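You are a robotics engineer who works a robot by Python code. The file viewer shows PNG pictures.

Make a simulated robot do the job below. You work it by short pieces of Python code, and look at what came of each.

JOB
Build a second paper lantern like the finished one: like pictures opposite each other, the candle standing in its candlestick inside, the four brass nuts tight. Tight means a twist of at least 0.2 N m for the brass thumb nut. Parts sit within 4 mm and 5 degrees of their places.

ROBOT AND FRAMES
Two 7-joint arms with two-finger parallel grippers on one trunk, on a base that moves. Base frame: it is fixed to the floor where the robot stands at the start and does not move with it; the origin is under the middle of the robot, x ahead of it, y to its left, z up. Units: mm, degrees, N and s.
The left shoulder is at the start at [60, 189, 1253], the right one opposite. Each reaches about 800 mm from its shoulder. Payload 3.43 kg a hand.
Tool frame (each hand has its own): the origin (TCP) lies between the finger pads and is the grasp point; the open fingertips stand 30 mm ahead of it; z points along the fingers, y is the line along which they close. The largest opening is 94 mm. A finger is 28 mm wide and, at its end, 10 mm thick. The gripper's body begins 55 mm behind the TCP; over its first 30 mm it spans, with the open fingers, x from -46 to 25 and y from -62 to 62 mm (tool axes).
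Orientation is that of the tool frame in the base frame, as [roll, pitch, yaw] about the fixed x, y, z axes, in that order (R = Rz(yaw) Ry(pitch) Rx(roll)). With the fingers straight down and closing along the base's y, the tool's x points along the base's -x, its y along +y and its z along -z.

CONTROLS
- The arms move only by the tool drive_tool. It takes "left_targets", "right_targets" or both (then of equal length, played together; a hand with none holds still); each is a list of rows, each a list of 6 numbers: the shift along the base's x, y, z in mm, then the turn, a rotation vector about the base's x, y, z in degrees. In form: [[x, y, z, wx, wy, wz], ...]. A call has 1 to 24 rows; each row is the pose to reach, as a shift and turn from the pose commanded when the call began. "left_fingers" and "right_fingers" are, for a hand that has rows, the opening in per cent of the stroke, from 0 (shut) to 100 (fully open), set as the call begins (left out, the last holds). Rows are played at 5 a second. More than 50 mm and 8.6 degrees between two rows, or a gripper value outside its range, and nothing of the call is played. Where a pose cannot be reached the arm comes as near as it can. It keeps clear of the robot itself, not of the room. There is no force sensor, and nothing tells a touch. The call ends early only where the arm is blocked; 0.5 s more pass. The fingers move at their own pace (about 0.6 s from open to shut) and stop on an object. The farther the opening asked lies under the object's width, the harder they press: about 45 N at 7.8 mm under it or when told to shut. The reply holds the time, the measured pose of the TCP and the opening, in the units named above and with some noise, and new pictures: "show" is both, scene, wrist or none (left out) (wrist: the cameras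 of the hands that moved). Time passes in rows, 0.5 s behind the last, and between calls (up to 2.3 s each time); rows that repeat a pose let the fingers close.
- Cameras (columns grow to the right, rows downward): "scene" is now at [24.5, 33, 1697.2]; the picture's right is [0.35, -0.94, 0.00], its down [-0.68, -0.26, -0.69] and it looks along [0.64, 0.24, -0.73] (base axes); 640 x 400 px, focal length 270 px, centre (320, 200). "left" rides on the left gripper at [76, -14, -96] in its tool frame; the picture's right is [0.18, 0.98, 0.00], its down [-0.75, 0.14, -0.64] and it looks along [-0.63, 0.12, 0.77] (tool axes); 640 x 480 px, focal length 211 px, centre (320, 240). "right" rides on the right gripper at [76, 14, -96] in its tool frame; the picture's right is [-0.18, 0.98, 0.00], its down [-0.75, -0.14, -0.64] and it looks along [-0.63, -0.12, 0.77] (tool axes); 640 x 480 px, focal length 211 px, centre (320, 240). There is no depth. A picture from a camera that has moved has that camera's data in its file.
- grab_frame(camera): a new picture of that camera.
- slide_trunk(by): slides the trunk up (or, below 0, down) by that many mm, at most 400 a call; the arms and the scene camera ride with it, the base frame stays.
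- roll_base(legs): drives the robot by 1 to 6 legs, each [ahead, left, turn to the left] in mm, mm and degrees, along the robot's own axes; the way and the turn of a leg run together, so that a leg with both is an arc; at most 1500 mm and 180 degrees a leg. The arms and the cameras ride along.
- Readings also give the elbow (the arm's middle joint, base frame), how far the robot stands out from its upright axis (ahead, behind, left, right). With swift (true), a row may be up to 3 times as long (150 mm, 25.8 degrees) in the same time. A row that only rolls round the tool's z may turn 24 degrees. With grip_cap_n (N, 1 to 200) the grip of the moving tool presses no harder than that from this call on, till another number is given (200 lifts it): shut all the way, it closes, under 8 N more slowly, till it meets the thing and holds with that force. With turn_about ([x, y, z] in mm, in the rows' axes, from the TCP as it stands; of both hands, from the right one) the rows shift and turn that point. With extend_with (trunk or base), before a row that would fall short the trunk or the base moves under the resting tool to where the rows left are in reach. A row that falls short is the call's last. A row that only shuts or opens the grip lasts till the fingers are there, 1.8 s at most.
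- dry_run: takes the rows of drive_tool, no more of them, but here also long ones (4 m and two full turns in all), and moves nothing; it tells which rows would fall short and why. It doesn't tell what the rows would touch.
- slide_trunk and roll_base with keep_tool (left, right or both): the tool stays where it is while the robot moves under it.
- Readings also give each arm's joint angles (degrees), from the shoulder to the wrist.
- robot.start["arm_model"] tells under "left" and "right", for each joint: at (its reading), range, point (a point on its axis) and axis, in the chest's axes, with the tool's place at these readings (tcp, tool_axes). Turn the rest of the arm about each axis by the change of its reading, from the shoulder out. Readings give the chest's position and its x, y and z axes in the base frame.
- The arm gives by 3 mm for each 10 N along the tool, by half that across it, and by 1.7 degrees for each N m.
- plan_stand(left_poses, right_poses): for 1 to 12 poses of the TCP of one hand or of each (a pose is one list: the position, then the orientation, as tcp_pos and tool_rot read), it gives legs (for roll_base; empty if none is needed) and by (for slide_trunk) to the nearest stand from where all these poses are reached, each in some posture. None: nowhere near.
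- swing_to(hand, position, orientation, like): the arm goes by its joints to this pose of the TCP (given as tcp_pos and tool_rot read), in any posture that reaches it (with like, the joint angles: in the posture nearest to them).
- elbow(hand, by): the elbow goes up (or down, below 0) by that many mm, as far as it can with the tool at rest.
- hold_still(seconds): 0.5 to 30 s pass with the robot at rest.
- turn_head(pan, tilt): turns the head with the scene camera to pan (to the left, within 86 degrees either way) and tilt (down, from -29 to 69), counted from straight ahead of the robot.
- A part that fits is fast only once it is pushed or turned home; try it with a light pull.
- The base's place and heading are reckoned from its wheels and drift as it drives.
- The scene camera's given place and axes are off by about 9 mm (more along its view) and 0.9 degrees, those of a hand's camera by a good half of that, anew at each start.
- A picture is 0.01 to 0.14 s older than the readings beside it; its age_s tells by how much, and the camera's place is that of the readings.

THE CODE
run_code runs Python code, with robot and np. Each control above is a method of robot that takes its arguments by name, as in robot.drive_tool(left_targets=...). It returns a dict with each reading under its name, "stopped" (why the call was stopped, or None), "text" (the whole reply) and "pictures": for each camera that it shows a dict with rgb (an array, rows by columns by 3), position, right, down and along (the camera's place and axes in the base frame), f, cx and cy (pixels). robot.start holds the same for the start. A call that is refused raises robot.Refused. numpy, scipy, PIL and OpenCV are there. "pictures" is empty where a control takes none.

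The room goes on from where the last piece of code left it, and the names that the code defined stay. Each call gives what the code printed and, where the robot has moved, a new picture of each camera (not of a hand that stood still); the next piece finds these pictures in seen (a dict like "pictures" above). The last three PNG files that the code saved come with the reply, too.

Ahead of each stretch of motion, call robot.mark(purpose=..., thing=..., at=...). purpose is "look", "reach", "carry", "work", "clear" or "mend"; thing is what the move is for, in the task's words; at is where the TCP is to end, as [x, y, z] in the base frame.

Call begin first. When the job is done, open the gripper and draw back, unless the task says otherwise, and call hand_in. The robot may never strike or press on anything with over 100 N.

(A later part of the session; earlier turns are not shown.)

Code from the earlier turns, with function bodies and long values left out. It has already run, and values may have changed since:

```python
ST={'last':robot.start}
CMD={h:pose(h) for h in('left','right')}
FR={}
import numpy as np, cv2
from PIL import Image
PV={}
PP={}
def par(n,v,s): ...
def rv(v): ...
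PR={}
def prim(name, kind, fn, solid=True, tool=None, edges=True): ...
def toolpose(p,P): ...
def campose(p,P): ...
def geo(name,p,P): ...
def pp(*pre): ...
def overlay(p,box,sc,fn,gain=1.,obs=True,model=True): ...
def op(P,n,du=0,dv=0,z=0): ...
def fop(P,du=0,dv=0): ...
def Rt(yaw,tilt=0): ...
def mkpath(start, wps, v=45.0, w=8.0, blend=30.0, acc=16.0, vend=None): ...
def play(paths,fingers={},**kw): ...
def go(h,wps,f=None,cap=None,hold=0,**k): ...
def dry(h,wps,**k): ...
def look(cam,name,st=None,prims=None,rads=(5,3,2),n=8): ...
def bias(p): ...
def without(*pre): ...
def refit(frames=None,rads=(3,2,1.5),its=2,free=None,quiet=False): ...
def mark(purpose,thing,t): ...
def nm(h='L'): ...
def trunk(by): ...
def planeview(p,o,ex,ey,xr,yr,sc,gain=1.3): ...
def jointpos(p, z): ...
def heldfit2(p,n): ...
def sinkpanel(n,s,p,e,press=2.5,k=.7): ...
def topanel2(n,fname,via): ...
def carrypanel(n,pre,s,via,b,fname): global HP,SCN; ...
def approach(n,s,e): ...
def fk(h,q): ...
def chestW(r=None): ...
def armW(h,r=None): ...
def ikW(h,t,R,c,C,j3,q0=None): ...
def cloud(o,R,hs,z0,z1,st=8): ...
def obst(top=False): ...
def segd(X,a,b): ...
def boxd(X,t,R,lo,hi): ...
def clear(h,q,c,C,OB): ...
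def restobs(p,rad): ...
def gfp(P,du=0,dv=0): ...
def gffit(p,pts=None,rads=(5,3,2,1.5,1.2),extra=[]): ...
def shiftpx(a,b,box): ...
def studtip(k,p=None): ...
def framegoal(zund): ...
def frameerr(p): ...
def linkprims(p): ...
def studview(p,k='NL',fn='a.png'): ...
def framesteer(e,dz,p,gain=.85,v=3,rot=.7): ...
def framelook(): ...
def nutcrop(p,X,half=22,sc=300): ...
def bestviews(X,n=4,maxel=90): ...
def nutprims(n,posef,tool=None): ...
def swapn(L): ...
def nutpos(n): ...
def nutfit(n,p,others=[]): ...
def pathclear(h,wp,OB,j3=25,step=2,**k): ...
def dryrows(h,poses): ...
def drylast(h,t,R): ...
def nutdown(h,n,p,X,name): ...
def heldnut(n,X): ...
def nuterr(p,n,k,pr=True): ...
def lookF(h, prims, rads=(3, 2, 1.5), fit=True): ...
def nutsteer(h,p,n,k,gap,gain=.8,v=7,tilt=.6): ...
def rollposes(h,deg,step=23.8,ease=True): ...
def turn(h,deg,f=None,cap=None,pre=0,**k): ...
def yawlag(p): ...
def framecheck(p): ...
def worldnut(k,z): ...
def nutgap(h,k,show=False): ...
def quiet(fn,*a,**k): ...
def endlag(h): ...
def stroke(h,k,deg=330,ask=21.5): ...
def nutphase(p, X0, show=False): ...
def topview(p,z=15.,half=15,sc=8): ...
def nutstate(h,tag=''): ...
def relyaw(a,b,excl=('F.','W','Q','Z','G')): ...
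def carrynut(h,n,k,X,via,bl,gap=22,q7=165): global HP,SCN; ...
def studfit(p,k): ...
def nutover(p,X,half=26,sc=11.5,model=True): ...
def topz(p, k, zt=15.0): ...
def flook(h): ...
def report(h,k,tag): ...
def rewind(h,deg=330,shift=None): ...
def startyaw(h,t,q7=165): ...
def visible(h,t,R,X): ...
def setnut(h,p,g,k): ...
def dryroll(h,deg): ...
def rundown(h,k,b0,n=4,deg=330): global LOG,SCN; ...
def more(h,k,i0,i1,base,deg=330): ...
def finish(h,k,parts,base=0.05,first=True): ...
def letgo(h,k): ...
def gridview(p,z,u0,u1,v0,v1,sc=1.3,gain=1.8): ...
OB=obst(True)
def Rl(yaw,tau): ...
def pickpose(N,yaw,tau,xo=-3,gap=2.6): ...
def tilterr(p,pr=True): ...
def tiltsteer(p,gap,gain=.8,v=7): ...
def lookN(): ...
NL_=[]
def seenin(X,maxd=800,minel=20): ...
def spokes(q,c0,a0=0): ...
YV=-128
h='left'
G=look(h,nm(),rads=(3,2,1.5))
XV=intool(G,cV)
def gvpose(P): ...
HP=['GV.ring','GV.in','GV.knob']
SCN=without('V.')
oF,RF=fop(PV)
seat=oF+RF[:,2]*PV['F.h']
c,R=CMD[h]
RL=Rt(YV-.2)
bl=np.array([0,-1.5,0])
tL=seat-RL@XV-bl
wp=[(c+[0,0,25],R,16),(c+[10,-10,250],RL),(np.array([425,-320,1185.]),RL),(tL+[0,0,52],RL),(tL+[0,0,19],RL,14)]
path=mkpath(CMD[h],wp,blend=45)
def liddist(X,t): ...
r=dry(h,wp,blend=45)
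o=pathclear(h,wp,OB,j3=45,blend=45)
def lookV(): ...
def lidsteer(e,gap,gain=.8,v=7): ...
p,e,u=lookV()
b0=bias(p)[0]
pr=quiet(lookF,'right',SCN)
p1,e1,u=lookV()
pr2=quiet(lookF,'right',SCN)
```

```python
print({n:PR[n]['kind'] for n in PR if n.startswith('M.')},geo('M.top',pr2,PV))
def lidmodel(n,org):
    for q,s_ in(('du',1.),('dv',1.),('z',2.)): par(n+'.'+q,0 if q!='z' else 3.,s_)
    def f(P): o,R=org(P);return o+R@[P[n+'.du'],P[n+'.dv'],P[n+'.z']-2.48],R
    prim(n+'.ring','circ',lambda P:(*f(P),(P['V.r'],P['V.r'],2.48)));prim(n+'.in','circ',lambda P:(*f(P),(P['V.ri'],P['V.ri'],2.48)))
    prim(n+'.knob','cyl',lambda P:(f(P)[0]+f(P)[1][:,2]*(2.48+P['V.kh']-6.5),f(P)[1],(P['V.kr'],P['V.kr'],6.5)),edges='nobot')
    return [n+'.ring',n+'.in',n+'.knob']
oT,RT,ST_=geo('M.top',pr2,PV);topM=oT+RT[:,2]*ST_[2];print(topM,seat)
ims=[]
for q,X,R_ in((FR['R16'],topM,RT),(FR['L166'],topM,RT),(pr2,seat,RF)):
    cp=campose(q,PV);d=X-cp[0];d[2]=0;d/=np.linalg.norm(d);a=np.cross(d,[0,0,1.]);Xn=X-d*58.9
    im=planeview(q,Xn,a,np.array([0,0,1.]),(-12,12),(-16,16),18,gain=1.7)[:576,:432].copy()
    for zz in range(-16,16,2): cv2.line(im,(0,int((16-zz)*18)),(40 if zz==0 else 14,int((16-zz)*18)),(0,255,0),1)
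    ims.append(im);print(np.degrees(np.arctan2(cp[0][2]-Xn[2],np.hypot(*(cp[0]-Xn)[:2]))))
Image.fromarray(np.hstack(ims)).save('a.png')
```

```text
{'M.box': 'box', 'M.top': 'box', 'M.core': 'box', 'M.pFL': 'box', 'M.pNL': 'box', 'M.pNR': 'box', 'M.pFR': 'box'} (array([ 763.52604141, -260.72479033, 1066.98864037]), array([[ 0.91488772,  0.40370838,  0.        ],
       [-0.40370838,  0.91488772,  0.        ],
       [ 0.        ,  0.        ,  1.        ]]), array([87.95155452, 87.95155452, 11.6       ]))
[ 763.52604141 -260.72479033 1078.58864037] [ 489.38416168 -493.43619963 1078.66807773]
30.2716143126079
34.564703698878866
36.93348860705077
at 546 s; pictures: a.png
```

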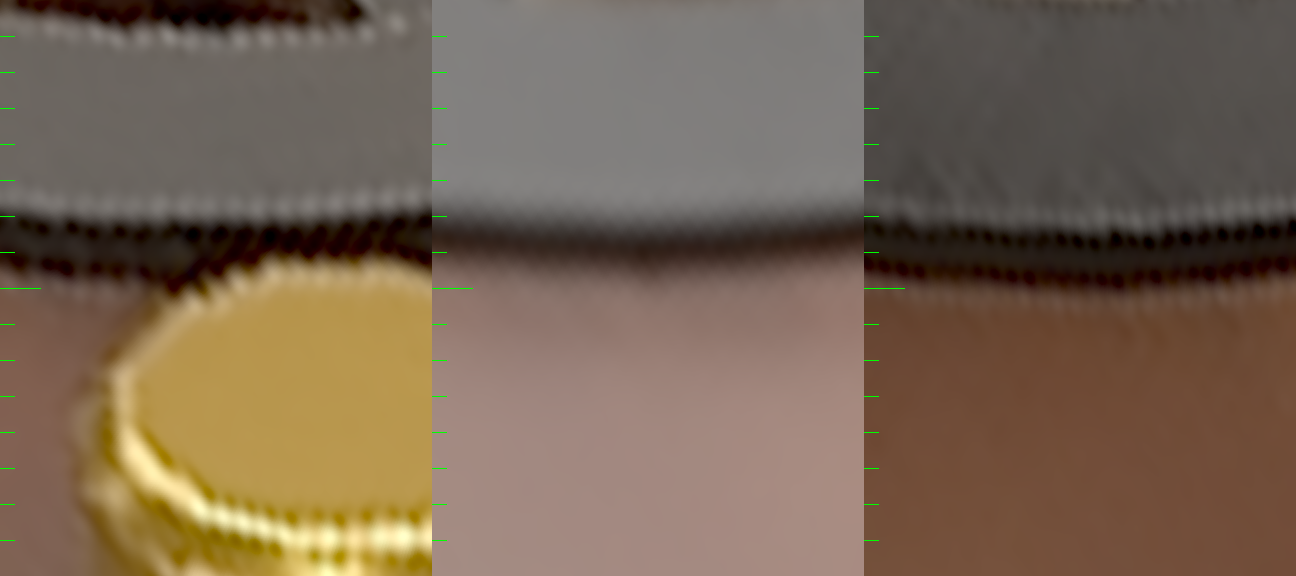

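```python
c,R=CMD[h];tP=np.array([410,-215,1175.])
print(visible(h,tP,R,seat),visible(h,tP,R,seat-[0,0,250]))
wp=[(c+[0,0,52],R,25),(tP,R)]
assert dry(h,wp,blend=20)['text'].startswith('every');pathclear(h,wp,OB,j3=30,blend=20)
mark('clear','lid',tP)
P=[(c,R)]*2+mkpath(CMD[h],wp,blend=20)
play({h:P},{h:50})
LV=lidmodel('LV',lambda P:(fop(P)[0]+fop(P)[1][:,2]*P['F.h'],fop(P)[1]));SCN=without('F.hole')+LV
fin=[look(cam,nm(),prims=SCN,rads=(4,3,2)) for cam in('left','right','scene')]
refit(fin,rads=(2.5,2,1.5),free=lambda m:m.startswith(('LV.',)+tuple(q['name']+'.' for q in fin)));pp('LV.')
Image.fromarray(np.hstack([overlay(q,(0,0,640,480),1.25,None,1.3) for q in fin[:2]])).save('a.png')
Image.fromarray(np.hstack([planeview(fin[2],X+[0,0,3],R_[:,0],R_[:,1],(-110,110),(-110,110),3,gain=1.5)[:660,:660] for X,R_ in((topM,RT),(seat,RF))])).save('b.png')
```

```text
(array([445., 303.]), -4, 29) (array([399., 216.]), 77, 52)
every row is in reach
{'own.fore': 212, 'own.upper': 311, 'own.wrist': 119, 'own.body': 94, 'own.cam': 117, 'own.finger': 29, 'model.fore': 309, 'model.upper': 412, 'model.wrist': 239, 'model.body': 203, 'model.cam': 192, 'model.finger': 178} [ -18.  -14.   30.  125.    0.   39. -125.]
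t=549.0 left W [ 409.9 -216.9 1175.5] -cmd [-0.1 -1.9  0.5] [-0.08  0.06  0.03] w 49.6 q [-19.2, -19.0, 36.9, 120.7, 0.1, 41.4, -123.4] chest z 1270.3
L240 {'L240': (995, 0.22)} [np.float64(0.53), np.float64(-0.13), np.float64(-0.26), np.float64(0.04), np.float64(0.01), np.float64(0.02)]
L241 {'L241': (1124, 0.35)} [np.float64(0.06), np.float64(0.25), np.float64(-0.48), np.float64(-0.03), np.float64(0.01), np.float64(-0.02)]
L242 {'L242': (1008, 0.23)} [np.float64(-0.3), np.float64(0.03), np.float64(0.08), np.float64(0.06), np.float64(-0.04), np.float64(-0.11)]
{'L240': (981, 0.2), 'L241': (1114, 0.3), 'L242': (982, 0.21)}
LV.du=0.72(0.15)  LV.dv=-0.10(0.20)  LV.z=3.61(0.16)
at 549 s; pictures: scene, left, a.png, b.png
```

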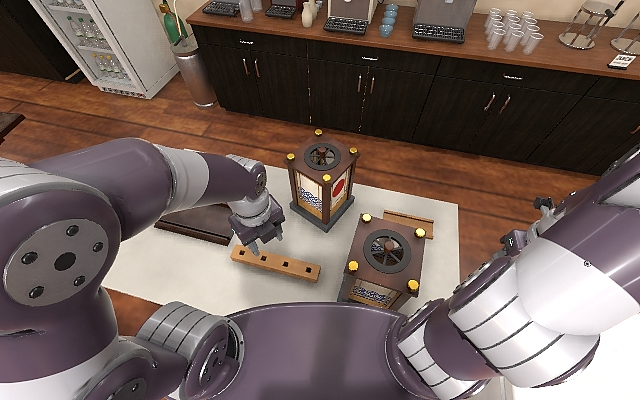

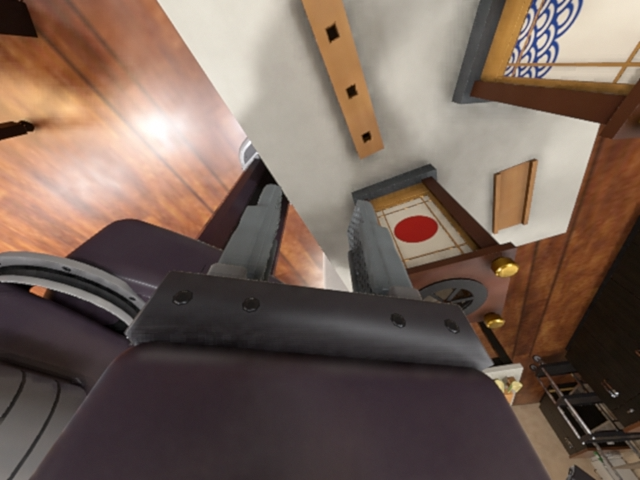

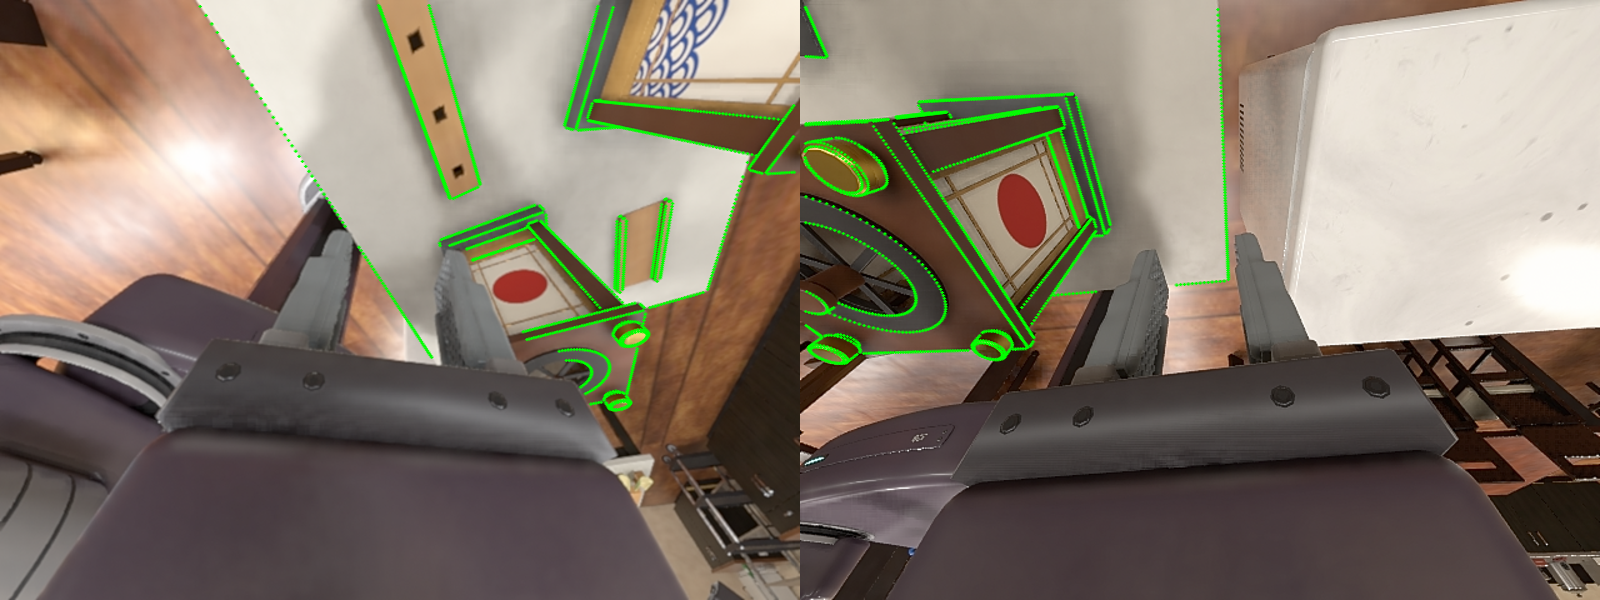

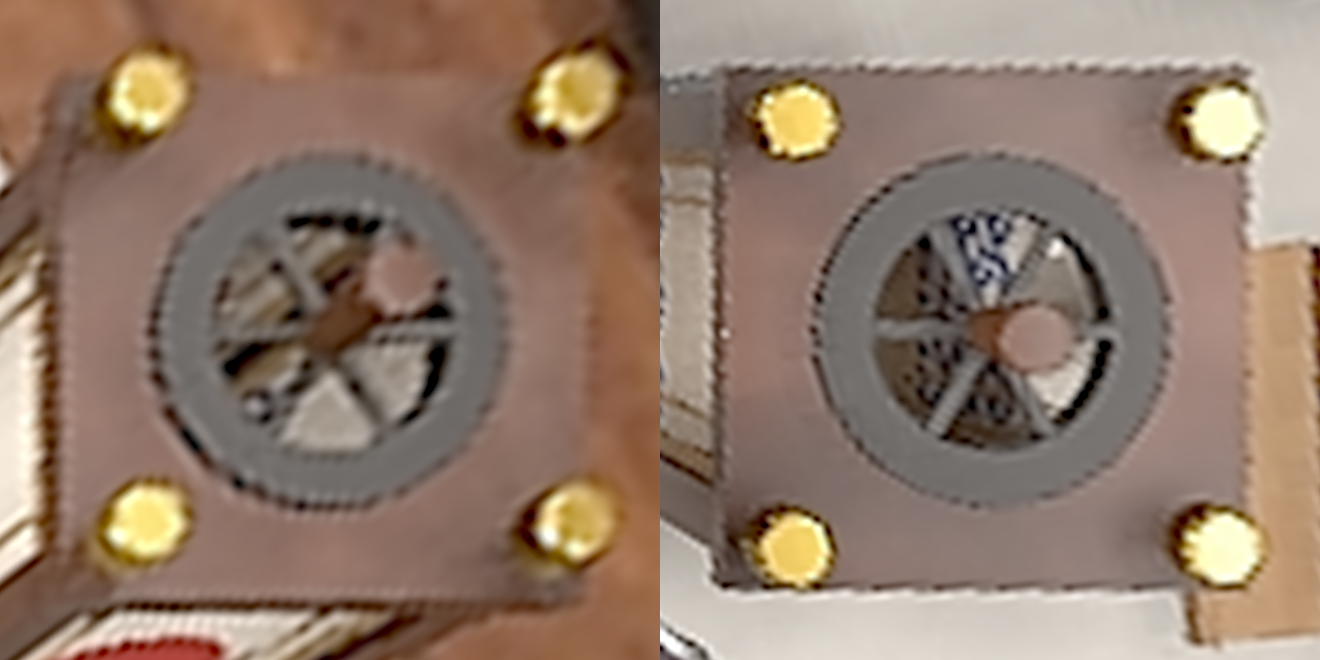

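```python
oB,RB=op(PV,'B');oM,RM=op(PV,'M')
def face(q,o,R,ang):
    n=R@np.array([np.cos(np.radians(ang)),np.sin(np.radians(ang)),0]);a=np.cross([0,0,1.],n)
    return planeview(q,np.r_[o[:2],801.4]+n*70,a,np.array([0,0,1.]),(-95,95),(0,300),1.35,gain=1.4)[:404,:256]
endF=[x[0] for x in NL_ if x[0]['read']['right_joint angles'][6]>160][-1]
row=[face(FR['L231'],oB,RB,180),face(FR['L206'],oB,RB,90),face(endF,oB,RB,0),face(fin[1],oB,RB,-90),face(fin[2],oM,RM,180),face(fin[2],oM,RM,-90)]
Image.fromarray(np.hstack(row)).save('a.png')
qs=[x[0] for x in NL_[-3:-1]];ims=[]
for q in qs: ims.append(nutcrop(q,np.r_[oB[:2],880.],half=75,sc=560)[0])
Image.fromarray(np.hstack(ims)).save('b.png')
print(ST['last']['left_width'],ST['last']['right_width'],PV['B.u'],PV['B.v'],PV['B.a'],PV['F.u'],PV['F.v'],PV['F.a'])
```

```text
49.6 39.6 488.89396847068787 -493.4697697536595 -4.740673085276075 489.33460954854553 -493.6066352400224 -4.606517883624934
at 549 s; pictures: a.png, b.png
```

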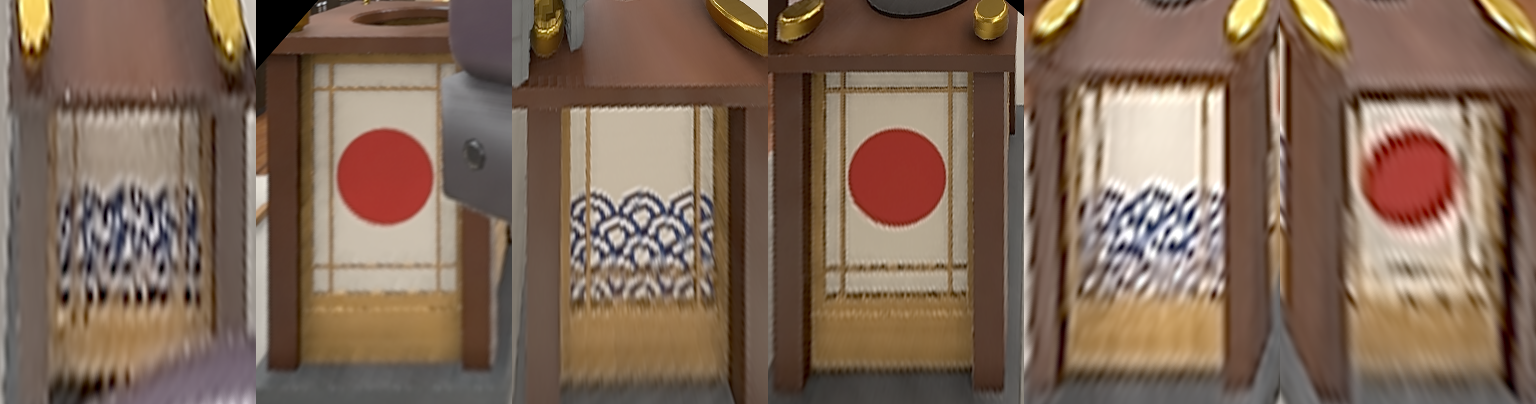

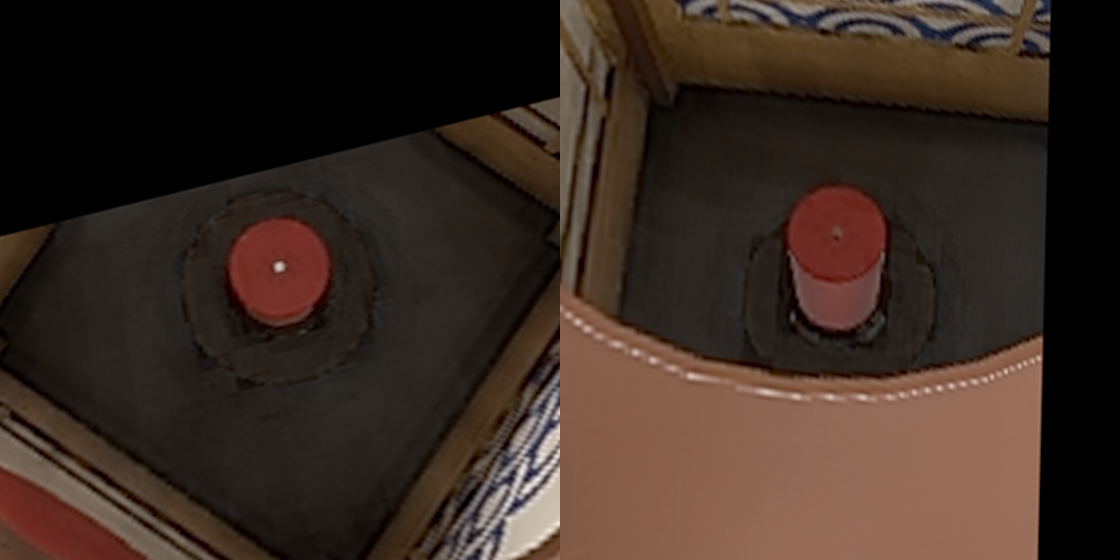

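Request:
hand_in()

```text
Handed in.
```

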